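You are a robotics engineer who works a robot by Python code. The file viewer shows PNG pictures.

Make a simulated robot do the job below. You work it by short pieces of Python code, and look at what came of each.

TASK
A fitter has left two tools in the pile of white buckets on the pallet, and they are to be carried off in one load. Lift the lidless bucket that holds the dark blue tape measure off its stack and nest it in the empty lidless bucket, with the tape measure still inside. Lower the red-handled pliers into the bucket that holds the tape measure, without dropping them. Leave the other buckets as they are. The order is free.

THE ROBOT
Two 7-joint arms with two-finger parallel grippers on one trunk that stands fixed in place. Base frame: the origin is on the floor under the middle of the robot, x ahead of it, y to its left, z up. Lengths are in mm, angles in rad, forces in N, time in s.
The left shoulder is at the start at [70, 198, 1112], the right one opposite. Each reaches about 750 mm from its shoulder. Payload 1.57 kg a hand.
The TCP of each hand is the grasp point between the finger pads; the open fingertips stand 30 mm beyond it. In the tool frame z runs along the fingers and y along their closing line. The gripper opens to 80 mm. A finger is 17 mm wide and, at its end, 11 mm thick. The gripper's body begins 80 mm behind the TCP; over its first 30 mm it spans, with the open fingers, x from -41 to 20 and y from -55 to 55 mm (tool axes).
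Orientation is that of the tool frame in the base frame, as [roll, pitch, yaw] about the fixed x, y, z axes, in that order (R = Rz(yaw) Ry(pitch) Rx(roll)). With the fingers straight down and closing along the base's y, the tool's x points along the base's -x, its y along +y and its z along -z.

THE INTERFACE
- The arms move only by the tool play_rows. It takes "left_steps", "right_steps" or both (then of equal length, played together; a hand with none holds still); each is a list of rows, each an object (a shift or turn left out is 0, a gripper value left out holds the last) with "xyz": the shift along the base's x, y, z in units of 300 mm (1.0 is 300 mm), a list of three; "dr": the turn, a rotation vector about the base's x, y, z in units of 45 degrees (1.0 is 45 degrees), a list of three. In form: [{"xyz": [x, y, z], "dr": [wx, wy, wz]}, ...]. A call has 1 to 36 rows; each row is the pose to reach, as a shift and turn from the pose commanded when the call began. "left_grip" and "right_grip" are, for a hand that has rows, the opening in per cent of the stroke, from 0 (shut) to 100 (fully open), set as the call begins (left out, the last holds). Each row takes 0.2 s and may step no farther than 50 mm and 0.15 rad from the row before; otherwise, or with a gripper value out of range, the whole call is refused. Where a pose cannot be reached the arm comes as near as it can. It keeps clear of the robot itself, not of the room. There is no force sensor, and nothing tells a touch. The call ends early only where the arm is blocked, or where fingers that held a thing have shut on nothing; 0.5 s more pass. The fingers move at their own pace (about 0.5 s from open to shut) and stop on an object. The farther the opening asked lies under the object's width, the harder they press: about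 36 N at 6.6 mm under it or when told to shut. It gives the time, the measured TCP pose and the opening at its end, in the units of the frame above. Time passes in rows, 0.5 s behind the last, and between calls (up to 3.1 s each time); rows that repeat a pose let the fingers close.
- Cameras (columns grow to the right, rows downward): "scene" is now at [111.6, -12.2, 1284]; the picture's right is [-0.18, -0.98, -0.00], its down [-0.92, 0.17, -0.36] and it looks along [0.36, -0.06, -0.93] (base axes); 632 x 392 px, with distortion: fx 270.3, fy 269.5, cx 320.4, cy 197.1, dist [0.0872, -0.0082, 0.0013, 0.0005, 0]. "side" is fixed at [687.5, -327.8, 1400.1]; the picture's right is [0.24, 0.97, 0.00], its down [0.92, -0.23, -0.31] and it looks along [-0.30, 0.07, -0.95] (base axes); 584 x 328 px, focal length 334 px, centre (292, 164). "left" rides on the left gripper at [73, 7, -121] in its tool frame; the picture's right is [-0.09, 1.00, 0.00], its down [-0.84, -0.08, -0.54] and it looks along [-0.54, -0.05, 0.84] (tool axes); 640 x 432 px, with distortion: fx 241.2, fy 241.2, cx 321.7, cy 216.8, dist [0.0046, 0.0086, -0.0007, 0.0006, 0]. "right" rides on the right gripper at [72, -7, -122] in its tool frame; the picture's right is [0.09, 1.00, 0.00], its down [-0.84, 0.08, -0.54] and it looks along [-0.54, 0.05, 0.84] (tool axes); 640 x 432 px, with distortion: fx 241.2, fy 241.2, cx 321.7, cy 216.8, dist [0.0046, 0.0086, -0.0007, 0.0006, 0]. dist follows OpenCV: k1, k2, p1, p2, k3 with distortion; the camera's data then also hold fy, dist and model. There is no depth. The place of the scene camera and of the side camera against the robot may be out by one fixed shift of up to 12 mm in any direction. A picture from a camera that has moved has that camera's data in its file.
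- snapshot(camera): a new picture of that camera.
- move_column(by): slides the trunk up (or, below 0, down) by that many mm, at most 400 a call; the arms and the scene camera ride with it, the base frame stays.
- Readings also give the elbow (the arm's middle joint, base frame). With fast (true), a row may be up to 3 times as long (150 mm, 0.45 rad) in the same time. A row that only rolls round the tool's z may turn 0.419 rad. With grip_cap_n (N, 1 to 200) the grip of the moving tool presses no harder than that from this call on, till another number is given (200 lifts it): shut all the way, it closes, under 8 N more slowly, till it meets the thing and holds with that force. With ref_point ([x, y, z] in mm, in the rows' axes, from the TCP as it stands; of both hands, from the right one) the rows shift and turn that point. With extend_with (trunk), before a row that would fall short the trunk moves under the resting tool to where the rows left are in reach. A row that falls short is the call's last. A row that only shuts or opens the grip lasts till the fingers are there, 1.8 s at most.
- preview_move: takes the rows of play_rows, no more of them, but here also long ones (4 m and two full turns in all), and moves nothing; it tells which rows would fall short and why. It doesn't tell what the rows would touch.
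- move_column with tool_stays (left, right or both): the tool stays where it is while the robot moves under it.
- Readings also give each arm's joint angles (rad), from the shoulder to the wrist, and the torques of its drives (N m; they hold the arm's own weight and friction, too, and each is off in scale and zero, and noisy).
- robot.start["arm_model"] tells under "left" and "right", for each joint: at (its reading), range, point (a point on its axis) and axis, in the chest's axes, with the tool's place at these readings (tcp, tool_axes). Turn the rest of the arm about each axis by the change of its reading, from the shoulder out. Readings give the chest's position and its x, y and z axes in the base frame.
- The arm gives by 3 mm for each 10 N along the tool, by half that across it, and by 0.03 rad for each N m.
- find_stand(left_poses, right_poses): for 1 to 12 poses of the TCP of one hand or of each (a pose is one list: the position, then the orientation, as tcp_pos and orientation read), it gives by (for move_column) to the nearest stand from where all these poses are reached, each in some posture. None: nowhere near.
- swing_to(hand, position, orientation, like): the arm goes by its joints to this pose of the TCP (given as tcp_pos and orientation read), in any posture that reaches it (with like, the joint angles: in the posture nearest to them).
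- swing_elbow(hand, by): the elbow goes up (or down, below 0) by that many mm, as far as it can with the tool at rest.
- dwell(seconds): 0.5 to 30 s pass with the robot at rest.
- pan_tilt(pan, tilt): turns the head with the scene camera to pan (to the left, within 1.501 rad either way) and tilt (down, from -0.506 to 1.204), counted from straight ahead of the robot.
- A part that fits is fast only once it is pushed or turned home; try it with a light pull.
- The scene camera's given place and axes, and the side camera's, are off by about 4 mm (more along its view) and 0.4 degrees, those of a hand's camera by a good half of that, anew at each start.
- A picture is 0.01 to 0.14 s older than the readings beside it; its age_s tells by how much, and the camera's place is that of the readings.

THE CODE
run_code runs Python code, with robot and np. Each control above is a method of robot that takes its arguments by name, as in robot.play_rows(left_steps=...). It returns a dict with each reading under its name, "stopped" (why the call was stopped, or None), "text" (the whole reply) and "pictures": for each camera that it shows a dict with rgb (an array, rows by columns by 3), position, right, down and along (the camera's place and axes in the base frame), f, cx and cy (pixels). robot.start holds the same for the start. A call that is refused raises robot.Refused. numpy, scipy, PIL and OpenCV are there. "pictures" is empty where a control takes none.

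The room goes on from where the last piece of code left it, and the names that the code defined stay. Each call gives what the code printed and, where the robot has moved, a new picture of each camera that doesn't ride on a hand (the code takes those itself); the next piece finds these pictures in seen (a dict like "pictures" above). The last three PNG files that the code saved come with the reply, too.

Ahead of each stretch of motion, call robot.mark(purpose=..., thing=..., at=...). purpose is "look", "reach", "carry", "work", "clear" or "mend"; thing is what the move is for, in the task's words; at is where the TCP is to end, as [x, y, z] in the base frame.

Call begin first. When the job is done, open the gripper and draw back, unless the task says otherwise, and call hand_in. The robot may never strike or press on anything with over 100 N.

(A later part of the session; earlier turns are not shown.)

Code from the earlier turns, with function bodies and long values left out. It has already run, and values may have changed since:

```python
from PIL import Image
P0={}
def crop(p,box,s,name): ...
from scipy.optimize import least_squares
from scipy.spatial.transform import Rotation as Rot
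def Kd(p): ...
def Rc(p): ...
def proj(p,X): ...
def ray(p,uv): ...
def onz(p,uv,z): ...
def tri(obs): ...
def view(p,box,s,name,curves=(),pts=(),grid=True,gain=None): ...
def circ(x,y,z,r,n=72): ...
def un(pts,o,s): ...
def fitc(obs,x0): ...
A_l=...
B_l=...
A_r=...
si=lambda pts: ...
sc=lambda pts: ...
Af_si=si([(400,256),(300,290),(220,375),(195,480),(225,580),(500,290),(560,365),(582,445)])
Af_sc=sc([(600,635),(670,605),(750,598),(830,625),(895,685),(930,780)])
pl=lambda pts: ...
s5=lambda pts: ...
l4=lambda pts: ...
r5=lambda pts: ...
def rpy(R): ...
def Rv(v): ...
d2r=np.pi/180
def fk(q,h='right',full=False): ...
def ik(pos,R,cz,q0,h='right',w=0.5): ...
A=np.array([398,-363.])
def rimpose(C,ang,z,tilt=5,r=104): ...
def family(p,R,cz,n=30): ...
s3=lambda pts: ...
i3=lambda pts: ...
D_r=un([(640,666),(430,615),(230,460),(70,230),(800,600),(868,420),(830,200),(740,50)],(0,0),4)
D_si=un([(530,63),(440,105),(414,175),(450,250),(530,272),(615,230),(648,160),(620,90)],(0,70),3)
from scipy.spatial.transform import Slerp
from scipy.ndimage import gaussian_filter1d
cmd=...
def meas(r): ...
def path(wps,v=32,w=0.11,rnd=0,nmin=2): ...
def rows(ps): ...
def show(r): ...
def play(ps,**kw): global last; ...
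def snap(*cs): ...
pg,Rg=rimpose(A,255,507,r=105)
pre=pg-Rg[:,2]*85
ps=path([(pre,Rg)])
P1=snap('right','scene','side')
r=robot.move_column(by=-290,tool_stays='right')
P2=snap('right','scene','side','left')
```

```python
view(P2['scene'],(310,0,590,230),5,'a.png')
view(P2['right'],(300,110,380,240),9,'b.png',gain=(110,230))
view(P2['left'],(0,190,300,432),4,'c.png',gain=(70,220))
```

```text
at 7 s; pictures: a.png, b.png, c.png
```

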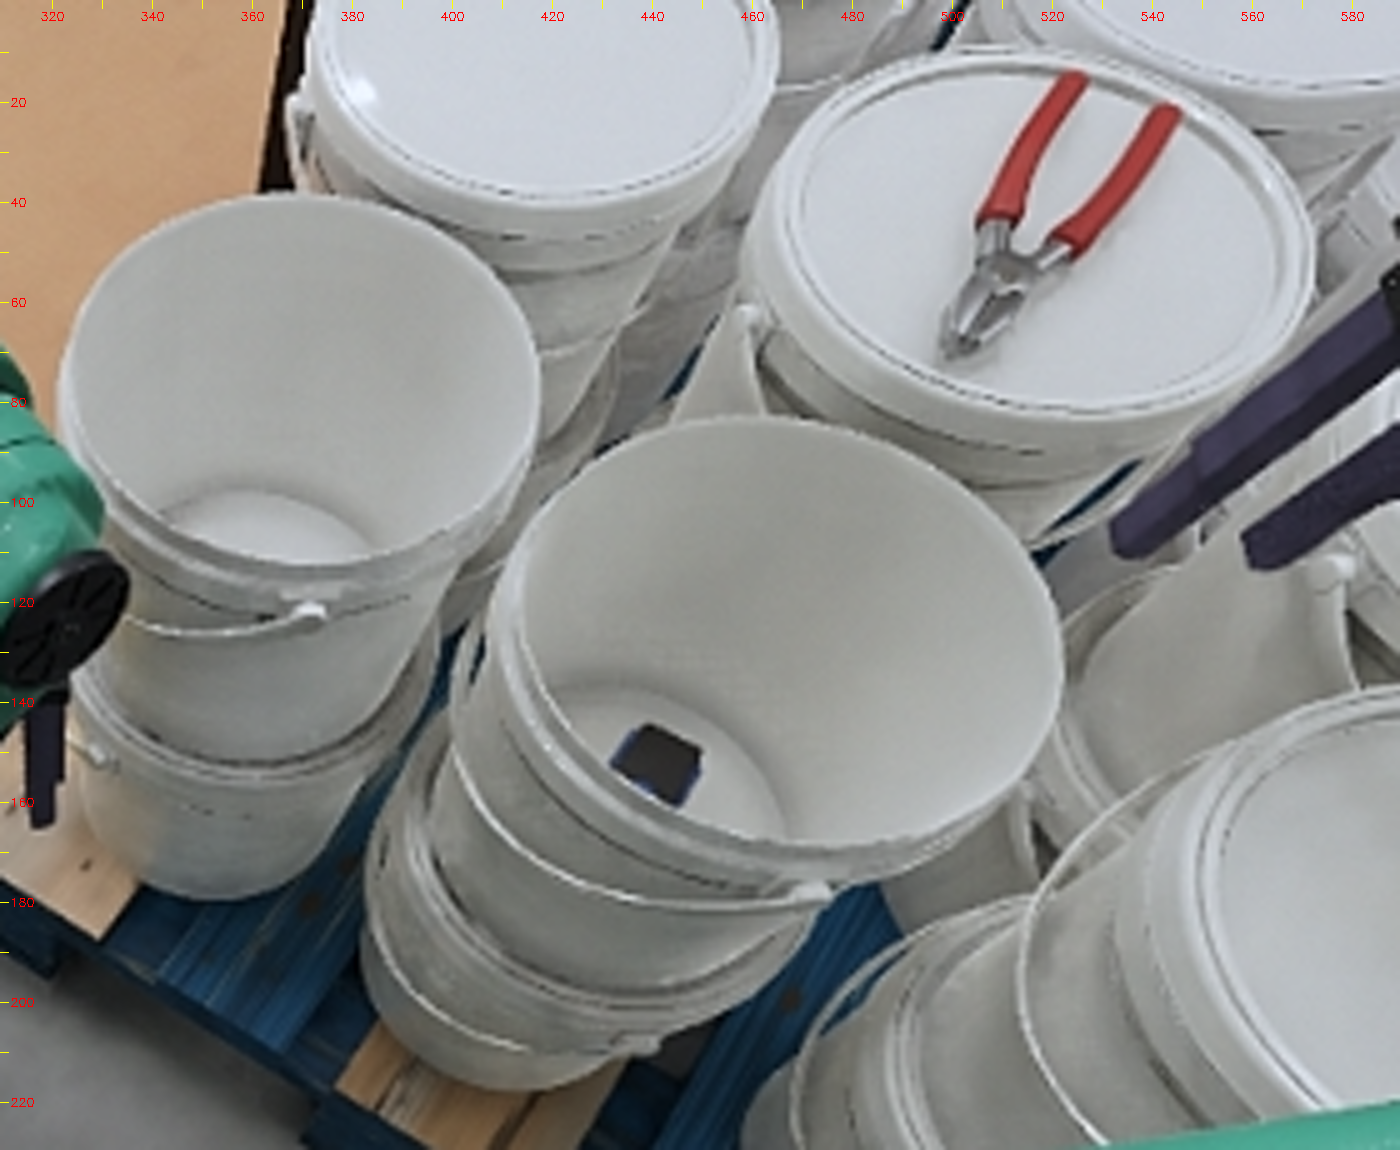

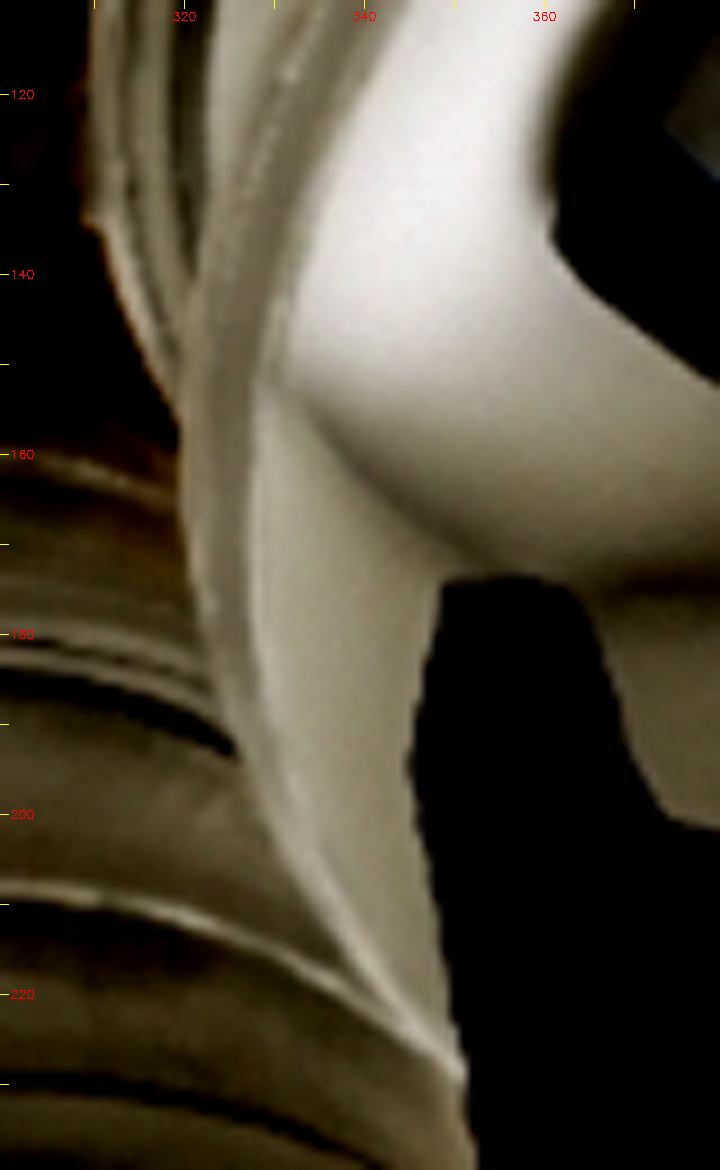

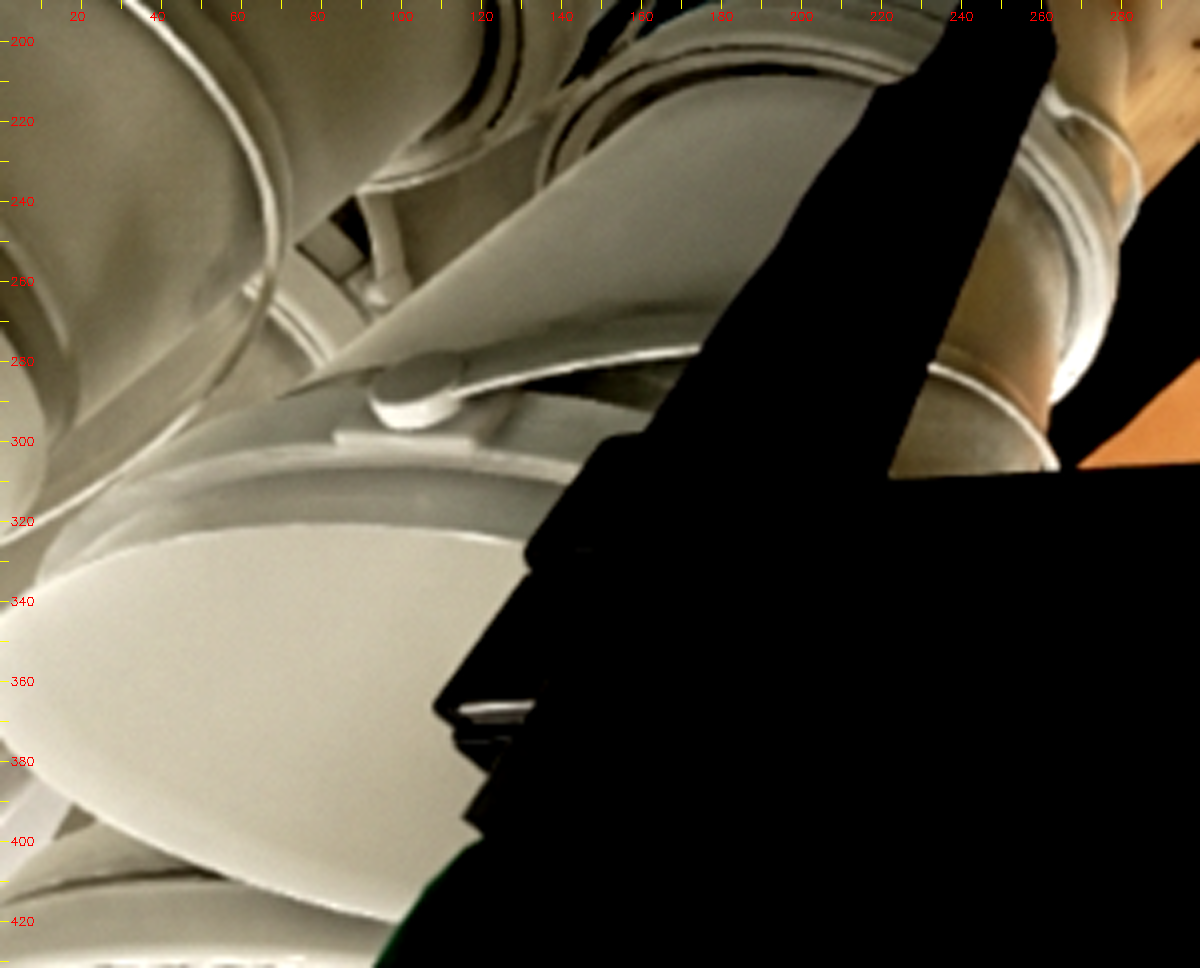

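```python
S2=lambda pts:un(pts,(310,0),5); R2=lambda pts:un(pts,(280,0),4); L2=lambda pts:un(pts,(0,190),4)
# (cam, pic, bucket, radial offset, pixels)
OBS=[('scene',P2['scene'],0,2,S2([(750,416),(860,433),(960,487),(1030,565),(1063,660),(650,430),(570,483),(528,560)])),
('scene',P2['scene'],0,0,S2([(830,842),(720,820),(620,765),(550,685),(930,828),(1010,775)])),
('scene',P2['scene'],1,2,S2([(290,193),(400,212),(490,275),(538,370),(190,213),(110,275),(70,350)])),
('scene',P2['scene'],1,0,S2([(310,564),(220,549),(130,495),(400,550),(480,503)])),
('right',P2['right'],0,2,R2([(960,103),(1050,170),(1115,270),(1137,390),(1120,520),(1065,650),(985,762),(880,860),(770,935),(650,982),(530,1001)])),
('right',P2['right'],0,0,R2([(780,78),(660,102),(550,155),(440,235),(340,345),(260,470),(210,580),(194,680)])),
('right',P2['right'],1,2,R2([(900,1249),(1020,1235),(1150,1187),(1280,1110),(1390,1025),(810,1228)])),
('right',P2['right'],1,0,R2([(1290,760),(1150,783),(1020,835),(900,920),(800,1035),(752,1130)])),
('left',P2['left'],1,0,L2([(330,523),(200,535),(90,566),(450,531)])),
('left',P2['left'],1,2,L2([(30,775),(130,835),(250,884),(380,920)])),
('left',P0['left'],0,2,A_l[[1,2,3,6]]),('left',P0['left'],0,0,A_l[[0,9,10,11,12,13]]),
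('left',P0['left'],1,2,B_l[[3,4,5,6]]),('left',P0['left'],1,0,B_l[[0,1,7]]),
('right',P0['right'],0,2,A_r[[5,6,7,8,9]]),('right',P0['right'],0,0,A_r[[0,1,2,3]]),
('scene',P0['scene'],0,2,sc([(830,380),(960,405),(1070,485),(1130,580),(690,412),(620,485)])),
('scene',P0['scene'],1,2,sc([(350,103),(480,130),(575,210),(616,320),(250,118)])),
('side',P0['side'],0,2,si([(420,110),(520,160),(590,240),(240,122),(140,200),(88,310),(80,400)])),
('side',P0['side'],1,2,si([(920,403),(1030,465),(1105,570),(1127,690),(1095,815),(720,422),(625,500)])),
]
PT={'tip':[('side',P0['side'],pl((598,205))),('scene',P0['scene'],s5((708,320))),('left',P0['left'],l4((318,752))),('scene',P2['scene'],S2((957,347)))],
'pivot':[('side',P0['side'],pl((515,325))),('scene',P0['scene'],s5((742,268))),('left',P0['left'],l4((285,815))),('scene',P2['scene'],S2((1010,268)))],
'h1s':[('side',P0['side'],pl((415,392))),('scene',P0['scene'],s5((785,250))),('left',P0['left'],l4((243,842))),('scene',P2['scene'],S2((1070,246)))],
'h2s':[('side',P0['side'],pl((497,442))),('scene',P0['scene'],s5((742,230))),('left',P0['left'],l4((313,872))),('scene',P2['scene'],S2((997,220)))],
'h1e':[('side',P0['side'],pl((190,695))),('scene',P0['scene'],s5((857,150))),('left',P0['left'],l4((195,947))),('scene',P2['scene'],S2((1170,110)))],
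'h2e':[('side',P0['side'],pl((312,776))),('scene',P0['scene'],s5((797,122))),('left',P0['left'],l4((288,984))),('scene',P2['scene'],S2((1076,77)))],
'button':[('side',P0['side'],si((397,388))),('scene',P0['scene'],sc((743,765))),('right',P0['right'],r5((541,408))),('left',P0['left'],l4((607,392))),('right',P2['right'],R2((516,470)))],
'lugA':[('side',P0['side'],si((347,97))),('scene',P0['scene'],sc((885,915))),('right',P0['right'],r5((541,252))),('left',P0['left'],l4((318,150))),('scene',P2['scene'],S2((810,895)))],
'lugB':[('side',P0['side'],si((818,383))),('scene',P0['scene'],sc((360,590))),('right',P0['right'],r5((938,718))),('left',P0['left'],l4((905,568))),('scene',P2['scene'],S2((309,617))),('right',P2['right'],R2((1235,683))),('left',P2['left'],L2((413,397)))],
'bolt':[('scene',P0['scene'],s3((873,573))),('side',P0['side'],i3((573,666))),('left',P0['left'],np.array([340,160.])),('left',P2['left'],un((697,410),(0,0),2))],
}
cams=['scene','side','left','right']
def corr(p,e):
    R=Rc(p); q=dict(p); q['position']=p['position']+e[:3]@R; Rn=Rv(e[3:6]*d2r)@R
    q['right'],q['down'],q['along']=Rn; return q
def fixcam(c,p,x):
    i=cams.index(c); q=corr(p,x[9+6*i:15+6*i])
    if i<2: q['position']=q['position']+x[6:9]
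    return q
def cres(q,uv,cx,cy,z,r):
    X=onz(q,uv,z); d=X[:,:2]-[cx,cy]; n=np.linalg.norm(d,axis=1); u=d/n[:,None]
    Y=np.c_[[cx,cy]+u*r,np.full(len(u),z)]; a=proj(q,Y); t=proj(q,Y+np.c_[-u[:,1],u[:,0],0*n])-a; t/=np.linalg.norm(t,axis=1)[:,None]
    e=uv-a; return e[:,0]*t[:,1]-e[:,1]*t[:,0]
names=list(PT)
pT,RT=meas(r)
tips=[('scene',P2['scene'],S2((1122,545)),pT+RT@[0,22,29]),('scene',P2['scene'],S2((1254,556)),pT+RT@[0,-22,29])]
def fba(x):
    out=[]
    for c,p,b,dr,uv in OBS: out+=list(cres(fixcam(c,p,x),uv,x[2*b],x[2*b+1],x[4],x[5]+dr)/0.5)
    for k,n in enumerate(names):
        for c,p,uv in PT[n]: out+=list((proj(fixcam(c,p,x),x[33+3*k:36+3*k])[0]-uv)/0.7)
    for c,p,uv,X in tips: out+=list((proj(fixcam(c,p,x),X)[0]-uv)/1.5)
    out+=list(x[6:9]/6)
    for i in range(4):
        s=1 if i<2 else .55; out+=list(x[9+6*i:15+6*i]/(s*np.array([2.5,2.5,4,.3,.3,.3])))
    return np.array(out)
x0=np.r_[398,-363,566,-205,507,105,np.zeros(27),np.concatenate([tri([(p,uv) for _,p,uv in PT[n]])[0] for n in names])]
ba=least_squares(fba,x0,loss='soft_l1'); XB=ba.x
print(XB[:6],XB[6:9]);print(XB[9:33].reshape(4,6));print(np.sqrt(np.mean(ba.fun**2)),np.abs(ba.fun).max())
print('sd',np.sqrt(np.diag(np.linalg.inv(ba.jac.T@ba.jac)))[:6])
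PP={n:XB[33+3*k:36+3*k] for k,n in enumerate(names)};print(PP)
F=lambda c,P:fixcam(c,P[c],XB)
print(proj(F('right',P2),[pT+RT@[8,s*18,30] for s in (-1,1)]),R2([(60,680),(280,703)]))
```

```text
[ 397.55 -358.97  563.44 -199.11  512.22  103.16] [-1.67  7.95 -4.65]
[[-1.34 -0.37  0.18  0.16 -0.22  0.05]
 [-0.47 -0.51  2.84 -0.04  0.07 -0.09]
 [-1.35 -0.4   2.2   0.03 -0.01  0.05]
 [-1.77  2.18 -4.28  0.19 -0.22  0.31]]
1.3943882681189224 6.367475036410714
sd [1.64 1.55 1.76 1.7  2.   0.23]
{'tip': array([ 508.24, -468.73,  521.56]), 'pivot': array([ 537.24, -496.88,  529.52]), 'h1s': array([ 548.79, -529.04,  525.85]), 'h2s': array([ 568.8 , -507.38,  526.08]), 'h1e': array([ 614.38, -602.28,  523.62]), 'h2e': array([ 643.46, -572.54,  523.82]), 'button': array([ 381.21, -344.03,  397.64]), 'lugA': array([ 284.85, -339.64,  494.63]), 'lugB': array([ 450.57, -180.68,  492.42]), 'bolt': array([590.02,  37.08, 155.32])}
[[299.6  171.52]
 [351.21 176.12]] [[294.62 169.62]
 [349.62 175.38]]
at 7 s; pictures: none, as the robot has not moved
```

```python
pS,RS=meas(robot.start)
pL=np.array(robot.start['left_tcp_pos']);RL=Rot.from_euler('xyz',robot.start['left_orientation']).as_matrix()
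ft=[('right',P2['right'],R2((60,680)),pT+RT@[7,-18.5,30]),('right',P2['right'],R2((280,703)),pT+RT@[7,18.5,30]),
('right',P0['right'],r5((360,338)),pS+RS@[7,-40.5,30]),('right',P0['right'],r5((958,387)),pS+RS@[7,40.5,30])]
for c,p,uv,X in ft: print(proj(p,X)[0]-uv)
tips=tips[:2]+ft*3
ba=least_squares(fba,XB,loss='soft_l1'); XB=ba.x
print(XB[:6],XB[6:9]);print(XB[9:33].reshape(4,6));print(np.sqrt(np.mean(ba.fun**2)))
for c,p,b,dr,uv in OBS: print(c,b,dr,cres(fixcam(c,p,XB),uv,XB[2*b],XB[2*b+1],XB[4],XB[5]+dr))
PP={n:XB[33+3*k:36+3*k] for k,n in enumerate(names)};print(PP)
A=XB[:2].copy();B=XB[2:4].copy();ZR=XB[4]
cmd['p'],cmd['R']=pre.copy(),Rg.copy()
wp=[rimpose(A,255,ZR-3,4.5,105),rimpose(A,255,ZR+205,4.5,105),rimpose(B,250,ZR+205,4.5,105),rimpose(B,250,ZR+30,4.5,105)]
print(robot.preview_move(right_steps=rows(wp))['text'])
```

```text
[1.68 6.25]
[0.97 4.97]
[-0.07  4.26]
[-0.07  4.89]
[ 399.82 -357.88  565.54 -198.02  511.02  103.17] [ 0.04  8.79 -5.62]
[[-1.31 -0.52  0.31  0.16 -0.2   0.08]
 [-0.36 -0.38  3.05 -0.02  0.06 -0.06]
 [-0.4   0.45  4.19  0.05 -0.05  0.08]
 [-0.09  3.14 -2.12  0.21 -0.17  0.34]]
1.3659904311667628
scene 0 2 [ 0.06 -0.19  0.17  0.45 -0.21 -0.32  0.51  1.15]
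scene 0 0 [ 0.51  1.37  1.66  1.3  -0.16  0.21]
scene 1 2 [-0.07 -0.07  0.75  0.52  0.02  1.03  0.05]
scene 1 0 [-0.29 -0.35 -0.11 -0.15  0.26]
right 0 2 [ 0.8   1.87  0.9   0.06 -0.72 -0.79 -0.45  0.22 -0.37 -0.03  0.05]
right 0 0 [-2.59 -2.32 -0.77  0.56  2.21  2.09 -0.42 -1.33]
right 1 2 [-0.74 -0.8   0.24  1.71  1.06  0.22]
right 1 0 [ 0.7   0.02 -0.22  1.47  3.25  0.26]
left 1 0 [-0.5   0.14  0.75 -0.15]
left 1 2 [-0.71  0.04  0.03 -0.02]
left 0 2 [ 0.56 -0.1  -0.86 -0.72]
left 0 0 [ 0.23 -0.45 -2.6  -2.84 -2.25 -1.4 ]
left 1 2 [ 0.2   0.08 -0.07  0.38]
left 1 0 [-0.23 -1.65  0.35]
right 0 2 [-0.18  0.17  0.55 -0.47 -0.08]
right 0 0 [-1.07 -1.92 -1.33 -2.03]
scene 0 2 [ 0.15 -0.11  0.28  0.22 -0.29  0.49]
scene 1 2 [ 0.02 -0.37 -0.12  0.02 -0.22]
side 0 2 [-0.03  0.21 -0.31 -0.75 -0.33  0.21 -0.29]
side 1 2 [-0.09  0.15  0.26  0.26 -0.28  0.12 -0.04]
{'tip': array([ 510.48, -467.63,  520.38]), 'pivot': array([ 539.49, -495.75,  528.33]), 'h1s': array([ 551.06, -527.87,  524.67]), 'h2s': array([ 571.06, -506.23,  524.9 ]), 'h1e': array([ 616.69, -601.08,  522.43]), 'h2e': array([ 645.75, -571.32,  522.64]), 'button': array([ 383.45, -342.9 ,  396.37]), 'lugA': array([ 286.9 , -338.32,  493.62]), 'lugB': array([ 452.6 , -179.72,  491.21]), 'bolt': array([592.13,  38.25, 153.98])}
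every row is in reach
at 7 s; pictures: scene, side
```

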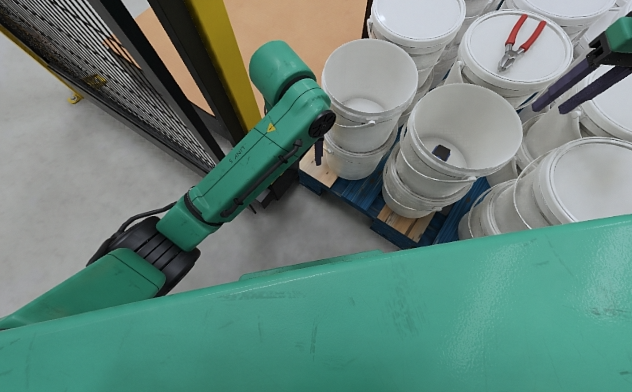

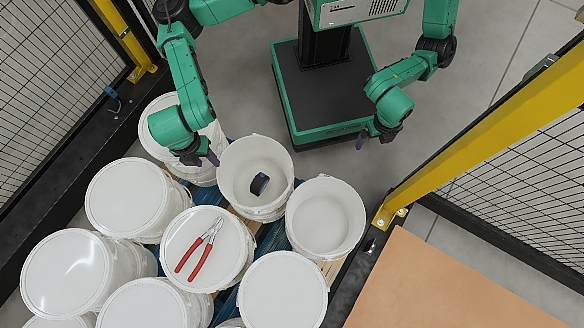

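```python
pg,Rg=rimpose(A,255,ZR-4,4.0,105.5)
robot.mark(purpose='reach',thing='lidless bucket that holds the tape measure',at=pg.tolist())
r=play(path([(pg,Rg)],v=25))
P3=snap('right','scene','side'); r3=r
view(F('right',P3),(200,0,640,330),3,'a.png',curves=[circ(*A,ZR,103.2,180),circ(*A,ZR-10,108,180)])
```

```text
stopped None
time_s 9.4
right_tcp_pos [371.1, -459.9, 506.6]
right_orientation [3.072, -0.003, 2.884]
right_grip_width 35.8
right_joint angles [-0.386, 1.304, 0.23, 1.819, 1.351, -1.443, 0.433]
right_joint torques [4.51, 8.69, 6.57, 1.86, -1.1, -0.07, -0.02]
right_elbow [72.8, -442.4, 758.8]
chest position [2.2, -1.5, 822.1]
left_tcp_pos [389.3, -2.3, 500.7]
err [-1.42 -0.12 -0.42] [0.03 0.17 0.24]
at 9 s; pictures: scene, side, a.png
```

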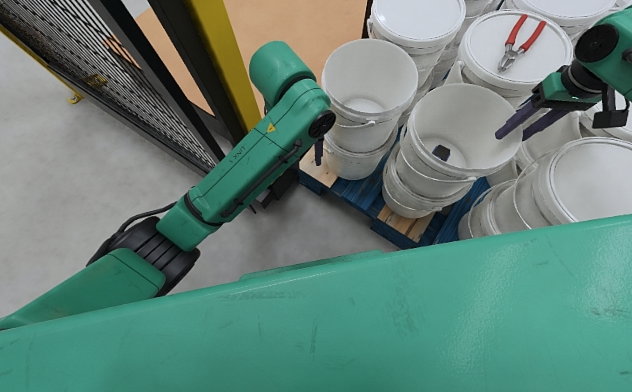

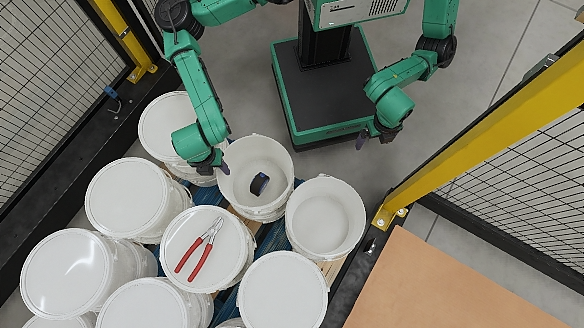

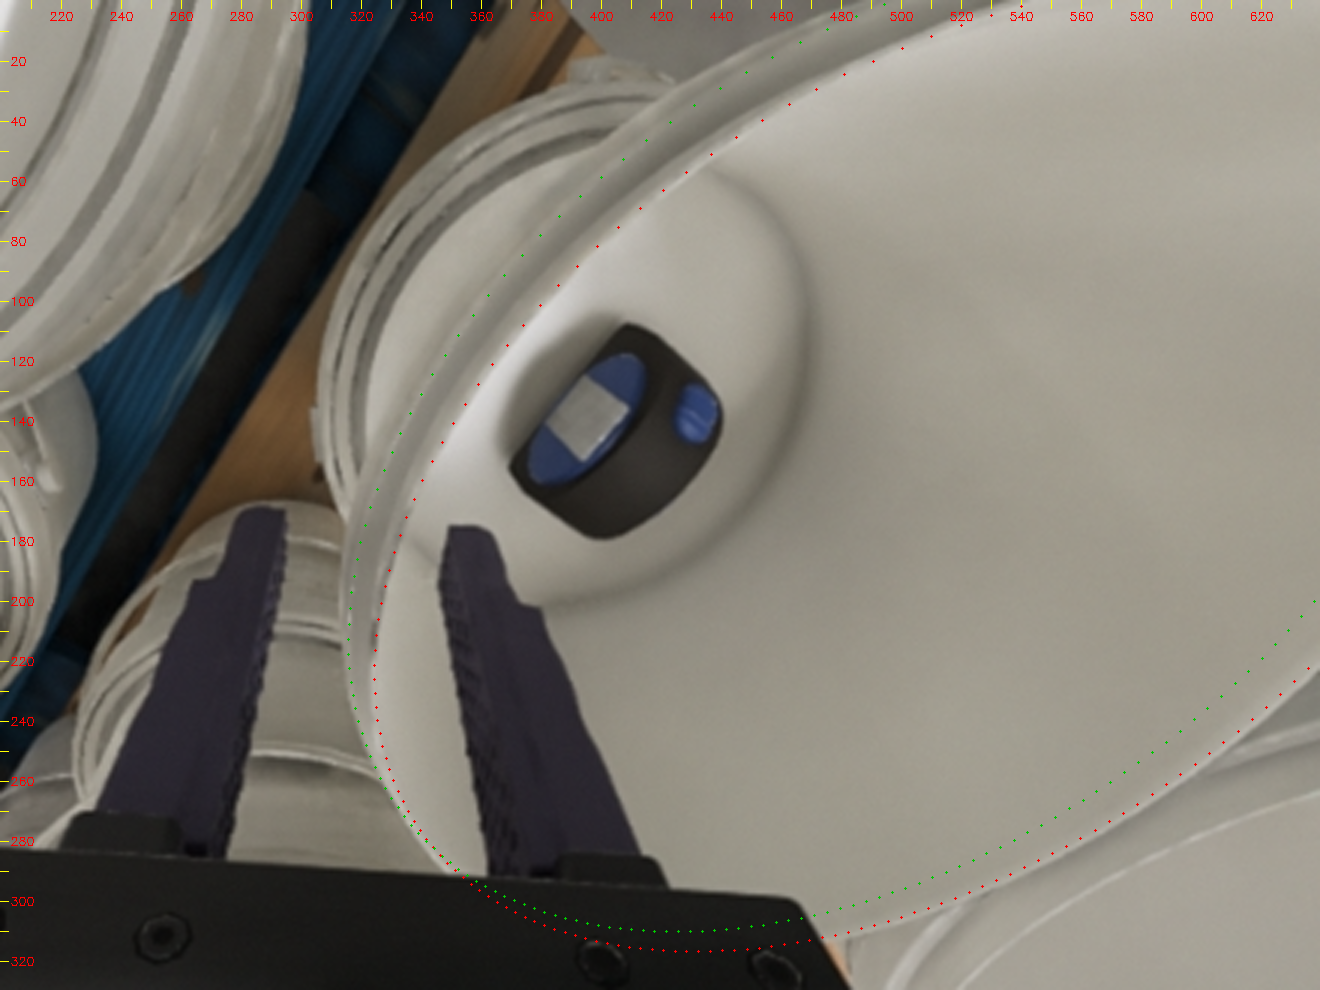

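```python
r=play([(pg,Rg)],right_grip=0); r4=r
P4=snap('right')
if 1<r['right_grip_width']<12 or True:
    print('width',r['right_grip_width'])
    view(F('right',P4),(200,0,640,330),3,'b.png',curves=[circ(*A,ZR,103.2,180)])
    robot.mark(purpose='carry',thing='lidless bucket that holds the tape measure',at=rimpose(B,252,ZR+25)[0].tolist())
    r=play(path([(pg+[0,0,40],Rg)],v=14)); r5=r
    P5=snap('right','scene','side','left')
    view(F('right',P5),(200,0,640,330),3,'a.png',curves=[circ(*A,ZR+40,103.2,180)])
    view(F('scene',P5),(310,0,590,230),4,'c.png',curves=[circ(*A,ZR+40,103.2,180)])
```

```text
stopped None
time_s 10.2
right_tcp_pos [371.6, -461.6, 507.3]
right_orientation [3.075, -0.004, 2.882]
right_grip_width 8.7
right_joint angles [-0.375, 1.314, 0.218, 1.815, 1.356, -1.443, 0.438]
right_joint torques [3.85, 8.69, 5.9, 1.62, -0.87, -0.27, -0.12]
right_elbow [72.5, -443.2, 758.3]
chest position [2.4, -1.4, 822.1]
left_tcp_pos [389.3, -2.3, 500.6]
err [-0.92 -1.82  0.28] [-0.12  0.27  0.13]
width 8.7
stopped None
time_s 11.7
right_tcp_pos [369.3, -459.0, 546.8]
right_orientation [3.084, -0.004, 2.883]
right_grip_width 8.8
right_joint angles [-0.403, 1.292, 0.374, 1.874, 1.363, -1.583, 0.452]
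right_joint torques [6.01, 9.54, 8.09, 1.96, -0.65, -0.02, -0.11]
right_elbow [71.2, -442.8, 760.9]
chest position [2.7, -1.9, 822.1]
left_tcp_pos [388.8, -2.9, 500.7]
err [-3.22  0.78 -0.22] [-0.62  0.4   0.19]
at 12 s; pictures: scene, side, b.png, a.png, c.png
```

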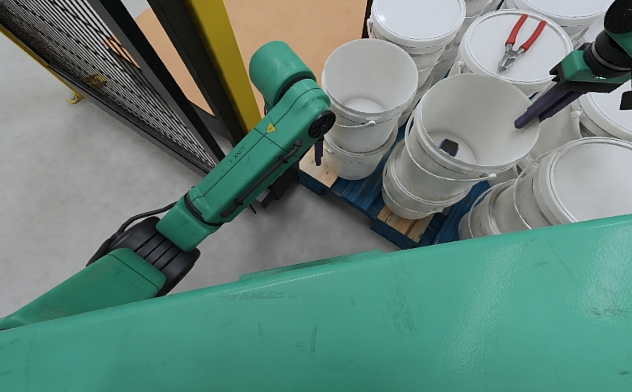

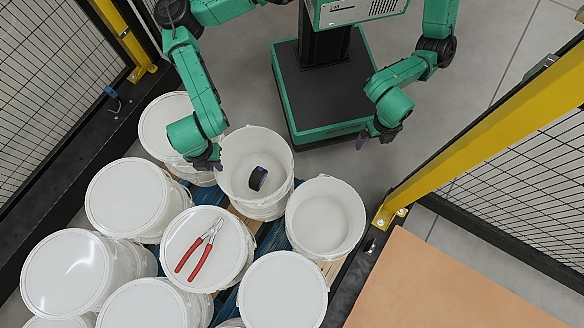

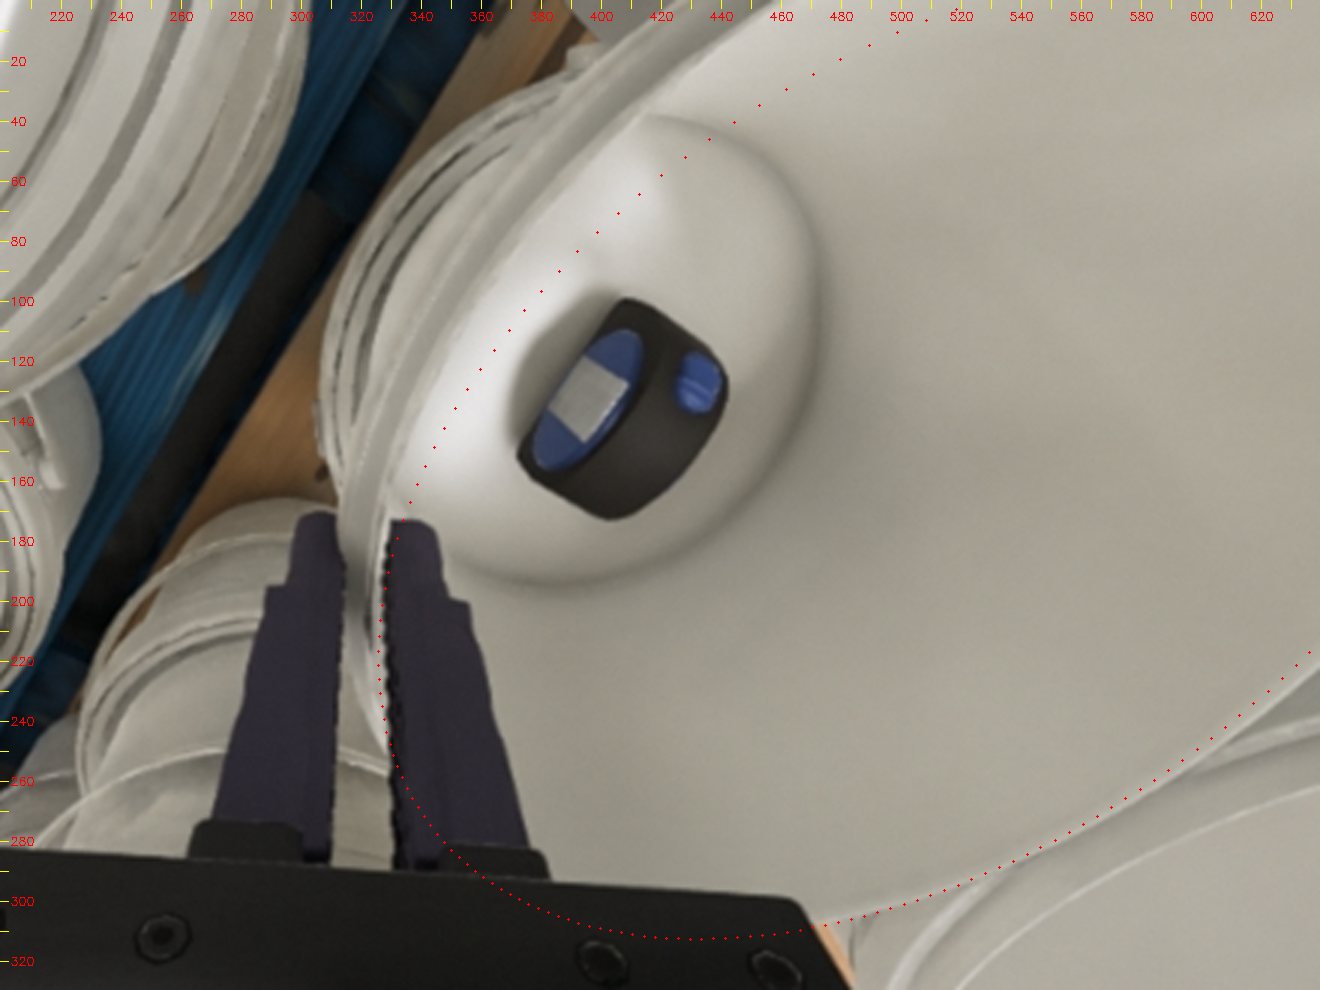

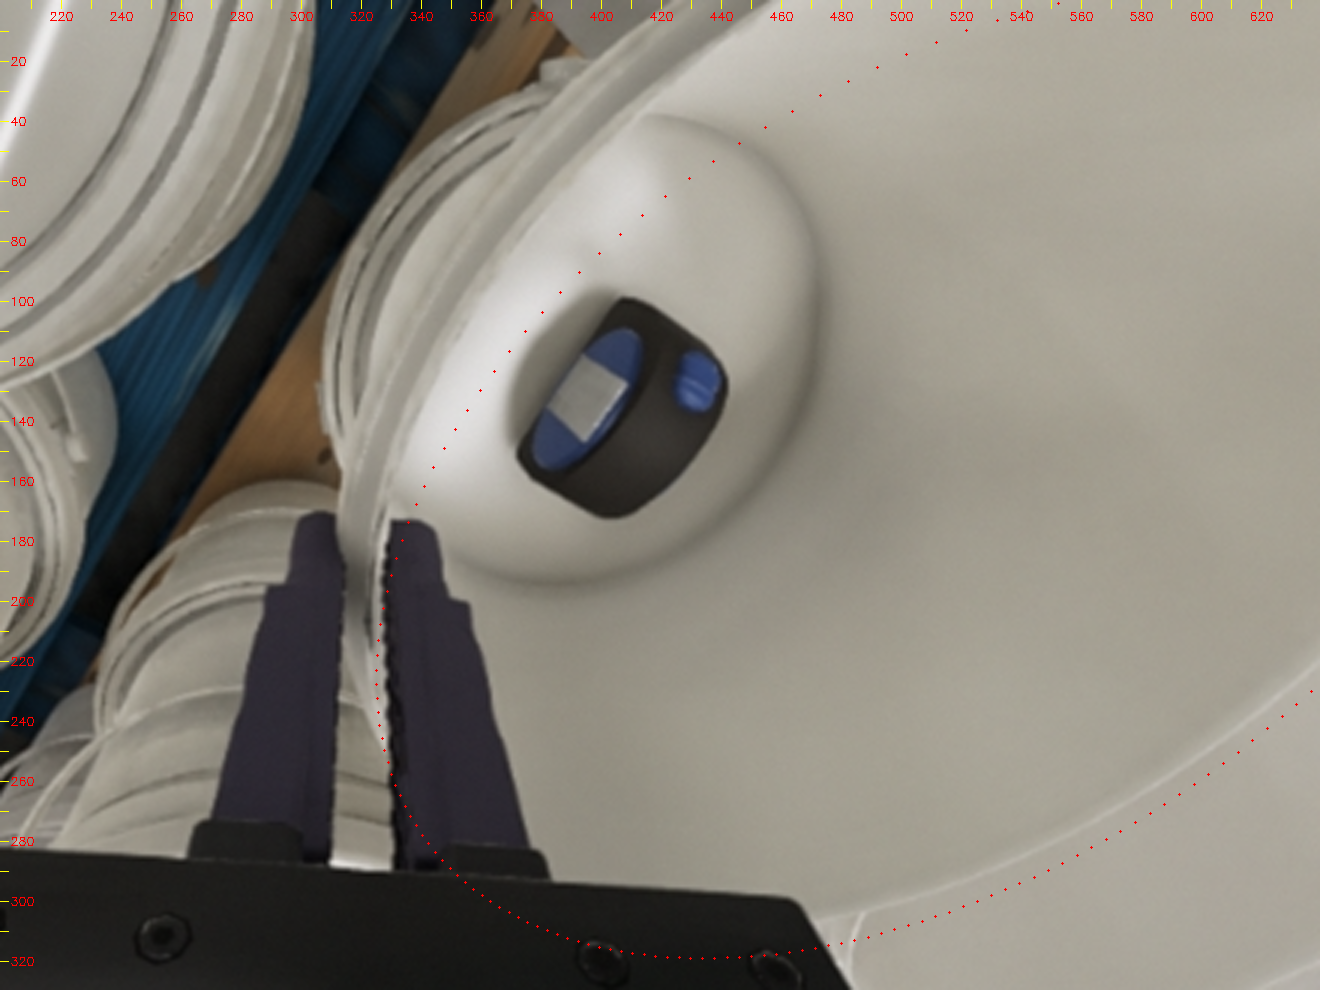

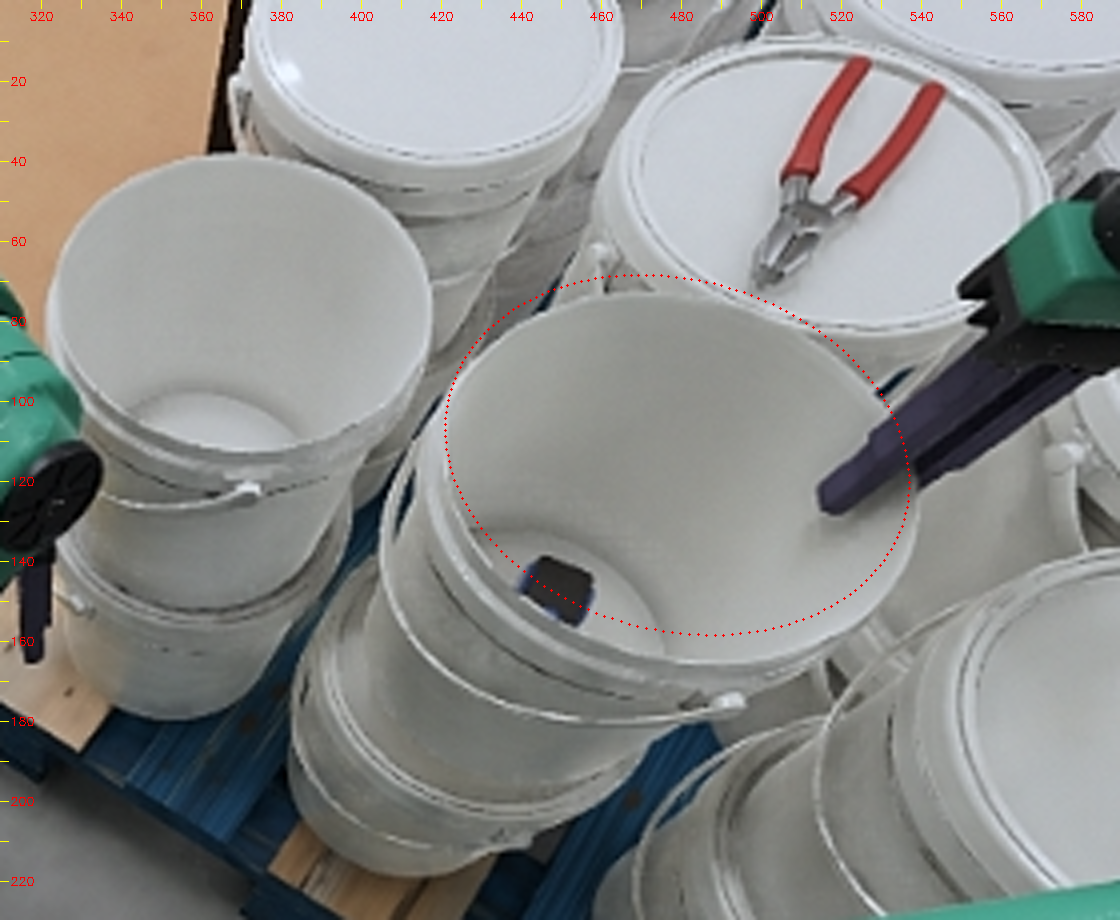

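```python
R5=lambda pts:un(pts,(200,0),3); S5=lambda pts:un(pts,(310,0),4)
view(F('side',P5),(205,110,375,275),7,'a.png',gain=(110,240))
view(F('left',P5),(0,0,300,432),3,'b.png',gain=(60,220))
def circ3(c,R,r,dz=0,n=180): return circ(0,0,dz,r,n)@R.T+c
def cres3(q,uv,c,R,r,dz=0):
    q2=dict(q); q2['position']=(q['position']-c)@R
    for k in ['right','down','along']: q2[k]=q[k]@R
    return cres(q2,uv,0,0,dz,r)
hand_in=R5([(762,2),(700,55),(645,113),(575,185),(480,295),(430,385),(395,470),(378,560)])
hand_out=R5([(830,915),(950,885),(1060,838),(1180,765),(1310,665)])
O5=[(F('right',P5),hand_in,103.2,0),(F('right',P5),hand_out,105.2,0),
(F('scene',P5),S5([(640,291),(720,298),(800,330),(860,378),(550,309),(480,360),(447,420),(917,510)]),105.2,0),
(F('scene',P5),S5([(700,662),(600,642),(510,590),(460,520),(790,648),(865,607)]),103.2,0)]
def fitpose(O,c0):
    f=lambda x:np.concatenate([cres3(q,uv,x[:3],Rv([x[3]*d2r,x[4]*d2r,0]),r,dz) for q,uv,r,dz in O])
    s=least_squares(f,np.r_[c0,0,0],loss='soft_l1'); return s.x,s.fun
x5,res=fitpose(O5,[390,-358,551]);print(x5,res)
# floor circle and tape corners from the two hand views before the grip
fl2=R2([(560,232),(618,300),(642,400),(628,510),(580,615),(500,680),(400,705),(230,645)])
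fl3=R5([(760,200),(795,265),(807,340),(790,440),(740,525),(660,585),(570,607)])
print('floor',fitc([(F('right',P2),fl2),(F('right',P3),fl3),(F('side',P0),Af_si),(F('scene',P0),Af_sc),(F('scene',P2),S2([(560,690),(620,683),(700,705),(760,760),(787,825)]))],[400,-358,340,90]))
for n,a,b in [('lab1',(408,440),(583,375)),('lab2',(447,467),(630,409)),('lab3',(402,524),(584,461)),('lab4',(364,491),(547,421))]:
    print(n,tri([(F('right',P2),R2(a)),(F('right',P3),R5(b))]))
```

```text
[ 386.74 -356.43  548.45   -0.67   -0.89] [-2.91 -0.94  1.87  2.19 -0.51 -0.3  -0.66  0.46  1.33  0.02 -0.34  0.2  -0.15 -0.51 -0.91 -0.67 -0.01 -0.49  0.07 -0.18  0.76  0.84  0.41 -0.54 -0.4   1.64
  1.39]
floor (array([ 398.24, -358.53,  336.4 ,   90.76]), array([-1.2, -2.1, -3.4, -2.1,  3.9,  3.6, -0.4,  0.6, -1.8, -3.6, -3.8, -1. ,  2.5,  2.6, -0.2,  7.9,  1.5, -2.3, -1.7,  2.1,  5.8,  1.3,  0.7, -1.1, -1.7,
        1.2,  2.1,  0.4, -2.4, -5.3, -1.6,  1.5, -0.2, -1.8]))
lab1 (array([ 381.73, -360.02,  333.99]), [array([-0.3,  0.3]), array([ 0.4, -0.3])])
lab2 (array([ 377.19, -366.07,  398.92]), [array([ 0., -0.]), array([-0.,  0.])])
lab3 (array([ 393.01, -380.  ,  396.1 ]), [array([ 0.1, -0. ]), array([-0.1,  0.1])])
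lab4 (array([ 390.99, -381.57,  354.97]), [array([ 0.3, -0.2]), array([-0.4,  0.2])])
at 12 s; pictures: a.png, b.png
```

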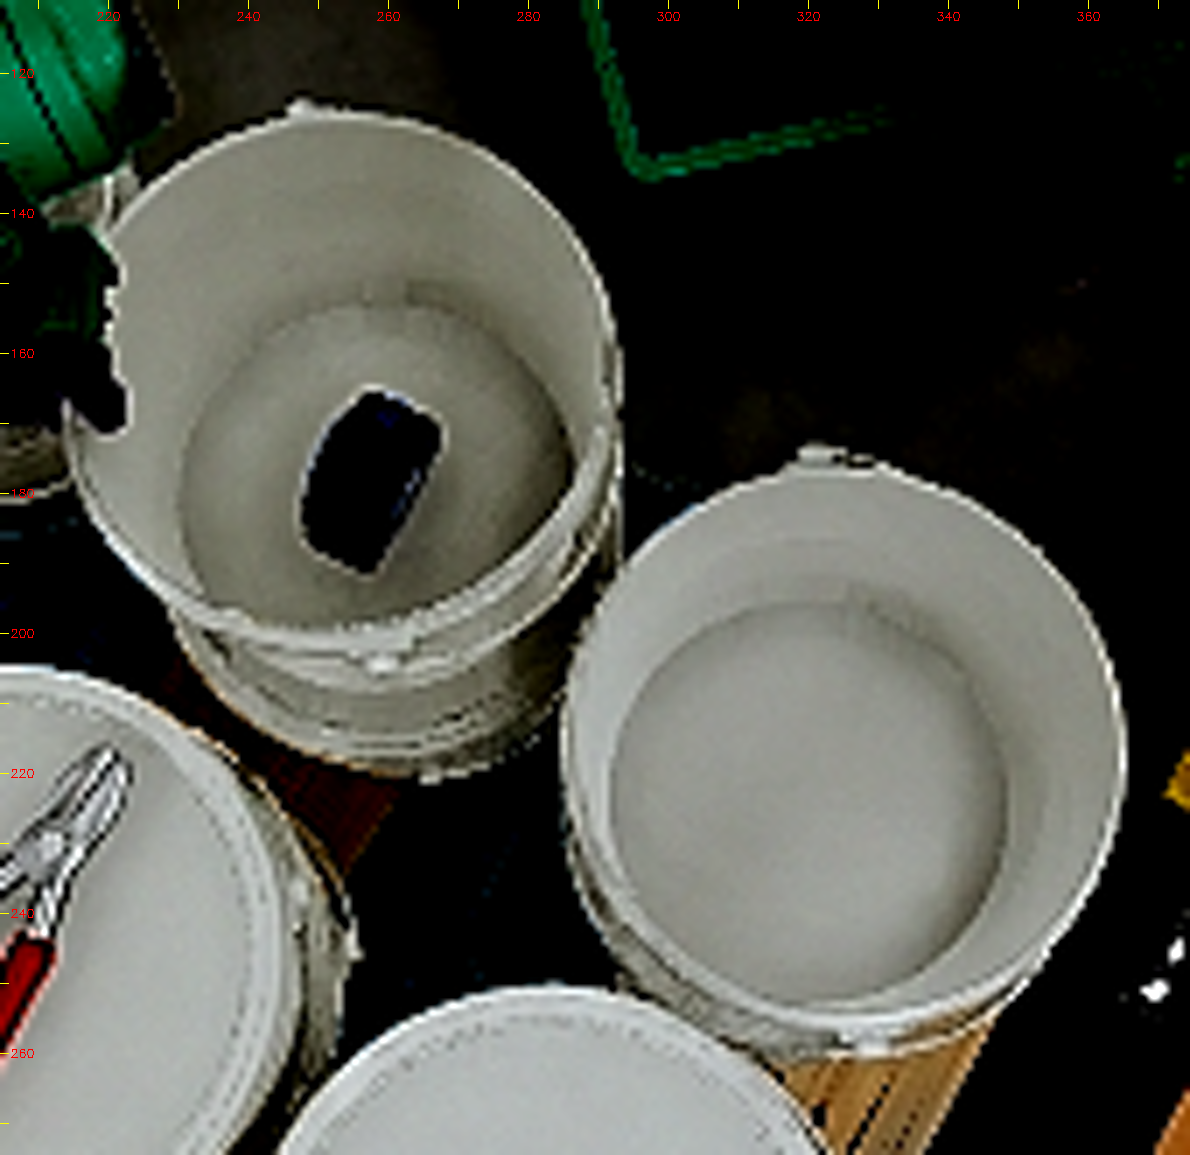

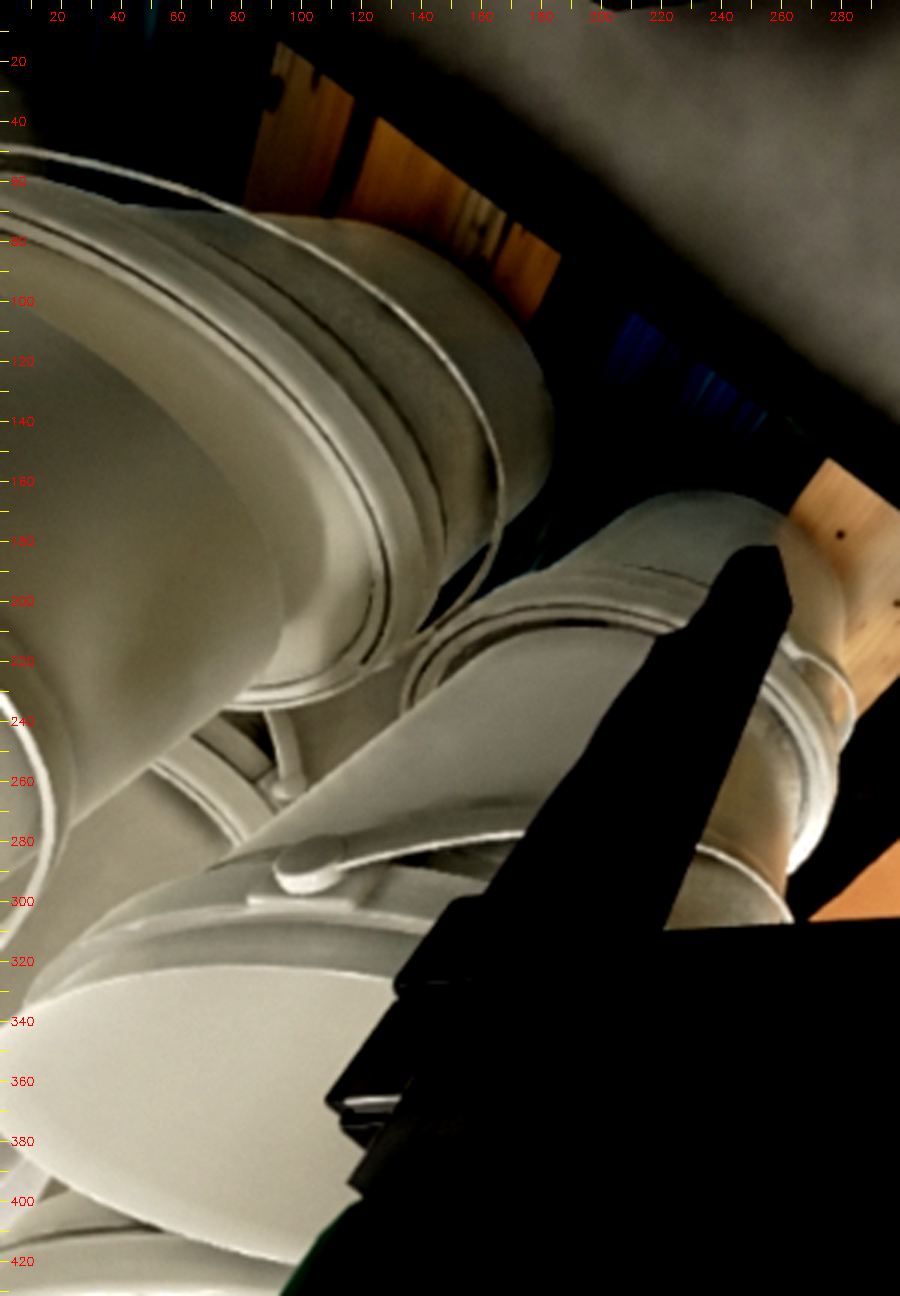

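```python
I5=lambda pts:un(pts,(205,110),7)
O5b=O5+[(F('side',P5),I5([(360,110),(460,135),(550,200),(605,290),(240,126),(150,187),(80,460)]),105.2,0)]
x5,res=fitpose(O5b,[390,-358,551]);print(x5,res)
p5,Rm5=meas(r5)
Rb5=Rv([x5[3]*d2r,x5[4]*d2r,0])
cb=Rm5.T@(x5[:3]-p5); Rbt=Rm5.T@Rb5     # bucket in the (measured) tool frame
Roff=Rm5@cmd['R'].T; poff=np.array([-1.5,0.3,-0.3])
print(cb)
def tcp_for(c,yaw):
    Rm=Rv([0,0,yaw*d2r])@Rbt.T
    return np.array(c)-Rm@cb-poff, Roff.T@Rm
wp=[tcp_for([392,-357,ZR+215],-3),tcp_for([*B,ZR+215],-8),tcp_for([*B,ZR+192],-8)]
ps=path(wp,v=24,rnd=16)
for p,R in ps: 
    c=p+poff+Roff@R@cb; print(p,c,np.linalg.norm(c[:2]-B).round())
pv=robot.preview_move(right_steps=rows(ps))['text'];print(len(ps),pv)
if pv.startswith('every row'):
    r=play(ps); r6=r
    P6=snap('right','scene','side','left')
    p6,Rm6=meas(r); c6=p6+Rm6@cb; Rb6=Rm6@Rbt; print(c6,Rb6[:,2])
    cv=[circ3(c6,Rb6,104),circ3(c6,Rb6,92,-180),circ(*B,ZR,104,180)]
    view(F('scene',P6),(290,0,500,190),5,'a.png',curves=cv)
    view(F('side',P6),(255,140,415,290),7,'b.png',curves=cv)
    view(F('left',P6),(0,200,320,432),4,'c.png',curves=cv)
```

```text
[ 386.87 -356.37  548.15   -0.6    -1.03] [-3.12 -1.09  1.78  2.15 -0.52 -0.3  -0.69  0.4   1.38  0.1  -0.27  0.22 -0.24 -0.49 -0.94 -0.78 -0.2  -0.44  0.13 -0.12  0.47  0.92  0.53 -0.42 -0.31  1.64
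  1.26  0.25  0.31  0.05 -0.75 -0.03  0.84  1.29]
[  9.26 103.61   4.66]
[ 372.43 -459.74  555.  ] [ 388.74 -356.85  556.08] 238.0
[ 372.25 -459.66  570.95] [ 389.05 -356.86  572.11] 237.0
[ 371.99 -459.53  594.89] [ 389.51 -356.86  596.15] 237.0
[ 371.72 -459.4   618.82] [ 389.98 -356.88  620.19] 237.0
[ 371.46 -459.28  642.75] [ 390.44 -356.9   644.23] 236.0
[ 371.19 -459.15  666.69] [ 390.9  -356.92  668.26] 236.0
[ 371.   -458.95  690.52] [ 391.43 -356.88  692.19] 236.0
[ 372.61 -457.03  711.86] [ 393.77 -355.12  713.64] 233.0
[ 381.94 -447.73  722.57] [ 403.93 -346.    724.39] 219.0
[ 397.89 -432.08  724.16] [ 420.8  -330.57  725.97] 196.0
[ 414.96 -415.37  724.21] [ 438.79 -314.08  726.02] 172.0
[ 432.06 -398.62  724.21] [ 456.8  -297.57  726.02] 147.0
[ 449.16 -381.87  724.21] [ 474.81 -281.07  726.02] 123.0
[ 466.26 -365.13  724.21] [ 492.82 -264.57  726.02] 99.0
[ 483.36 -348.38  724.21] [ 510.83 -248.08  726.02] 74.0
[ 500.46 -331.64  724.2 ] [ 528.83 -231.61  726.01] 50.0
[ 517.27 -315.18  723.79] [ 546.54 -215.42  725.6 ] 26.0
[ 530.43 -302.29  718.28] [ 560.61 -202.81  720.09] 7.0
[ 534.38 -298.42  707.85] [ 564.59 -198.96  709.66] 1.0
[ 535.33 -297.49  701.21] [ 565.54 -198.02  703.02] 0.0
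20 every row is in reach
stopped None
time_s 16.3
right_tcp_pos [534.7, -296.9, 700.7]
right_orientation [3.068, -0.019, 2.745]
right_grip_width 8.8
right_joint angles [-0.869, 2.423, 0.792, 1.358, 2.192, -1.405, 0.785]
right_joint torques [11.8, 2.47, 6.53, -4.91, -0.73, 0.21, -0.09]
right_elbow [234.0, -347.6, 938.3]
chest position [2.4, -0.7, 822.1]
left_tcp_pos [388.9, -2.9, 500.6]
err [-0.63  0.59 -0.51] [-0.18 -0.1   0.26]
[ 566.26 -197.72  703.84] [-0.01 -0.01  1.  ]
at 16 s; pictures: scene, side, a.png, b.png, c.png
```

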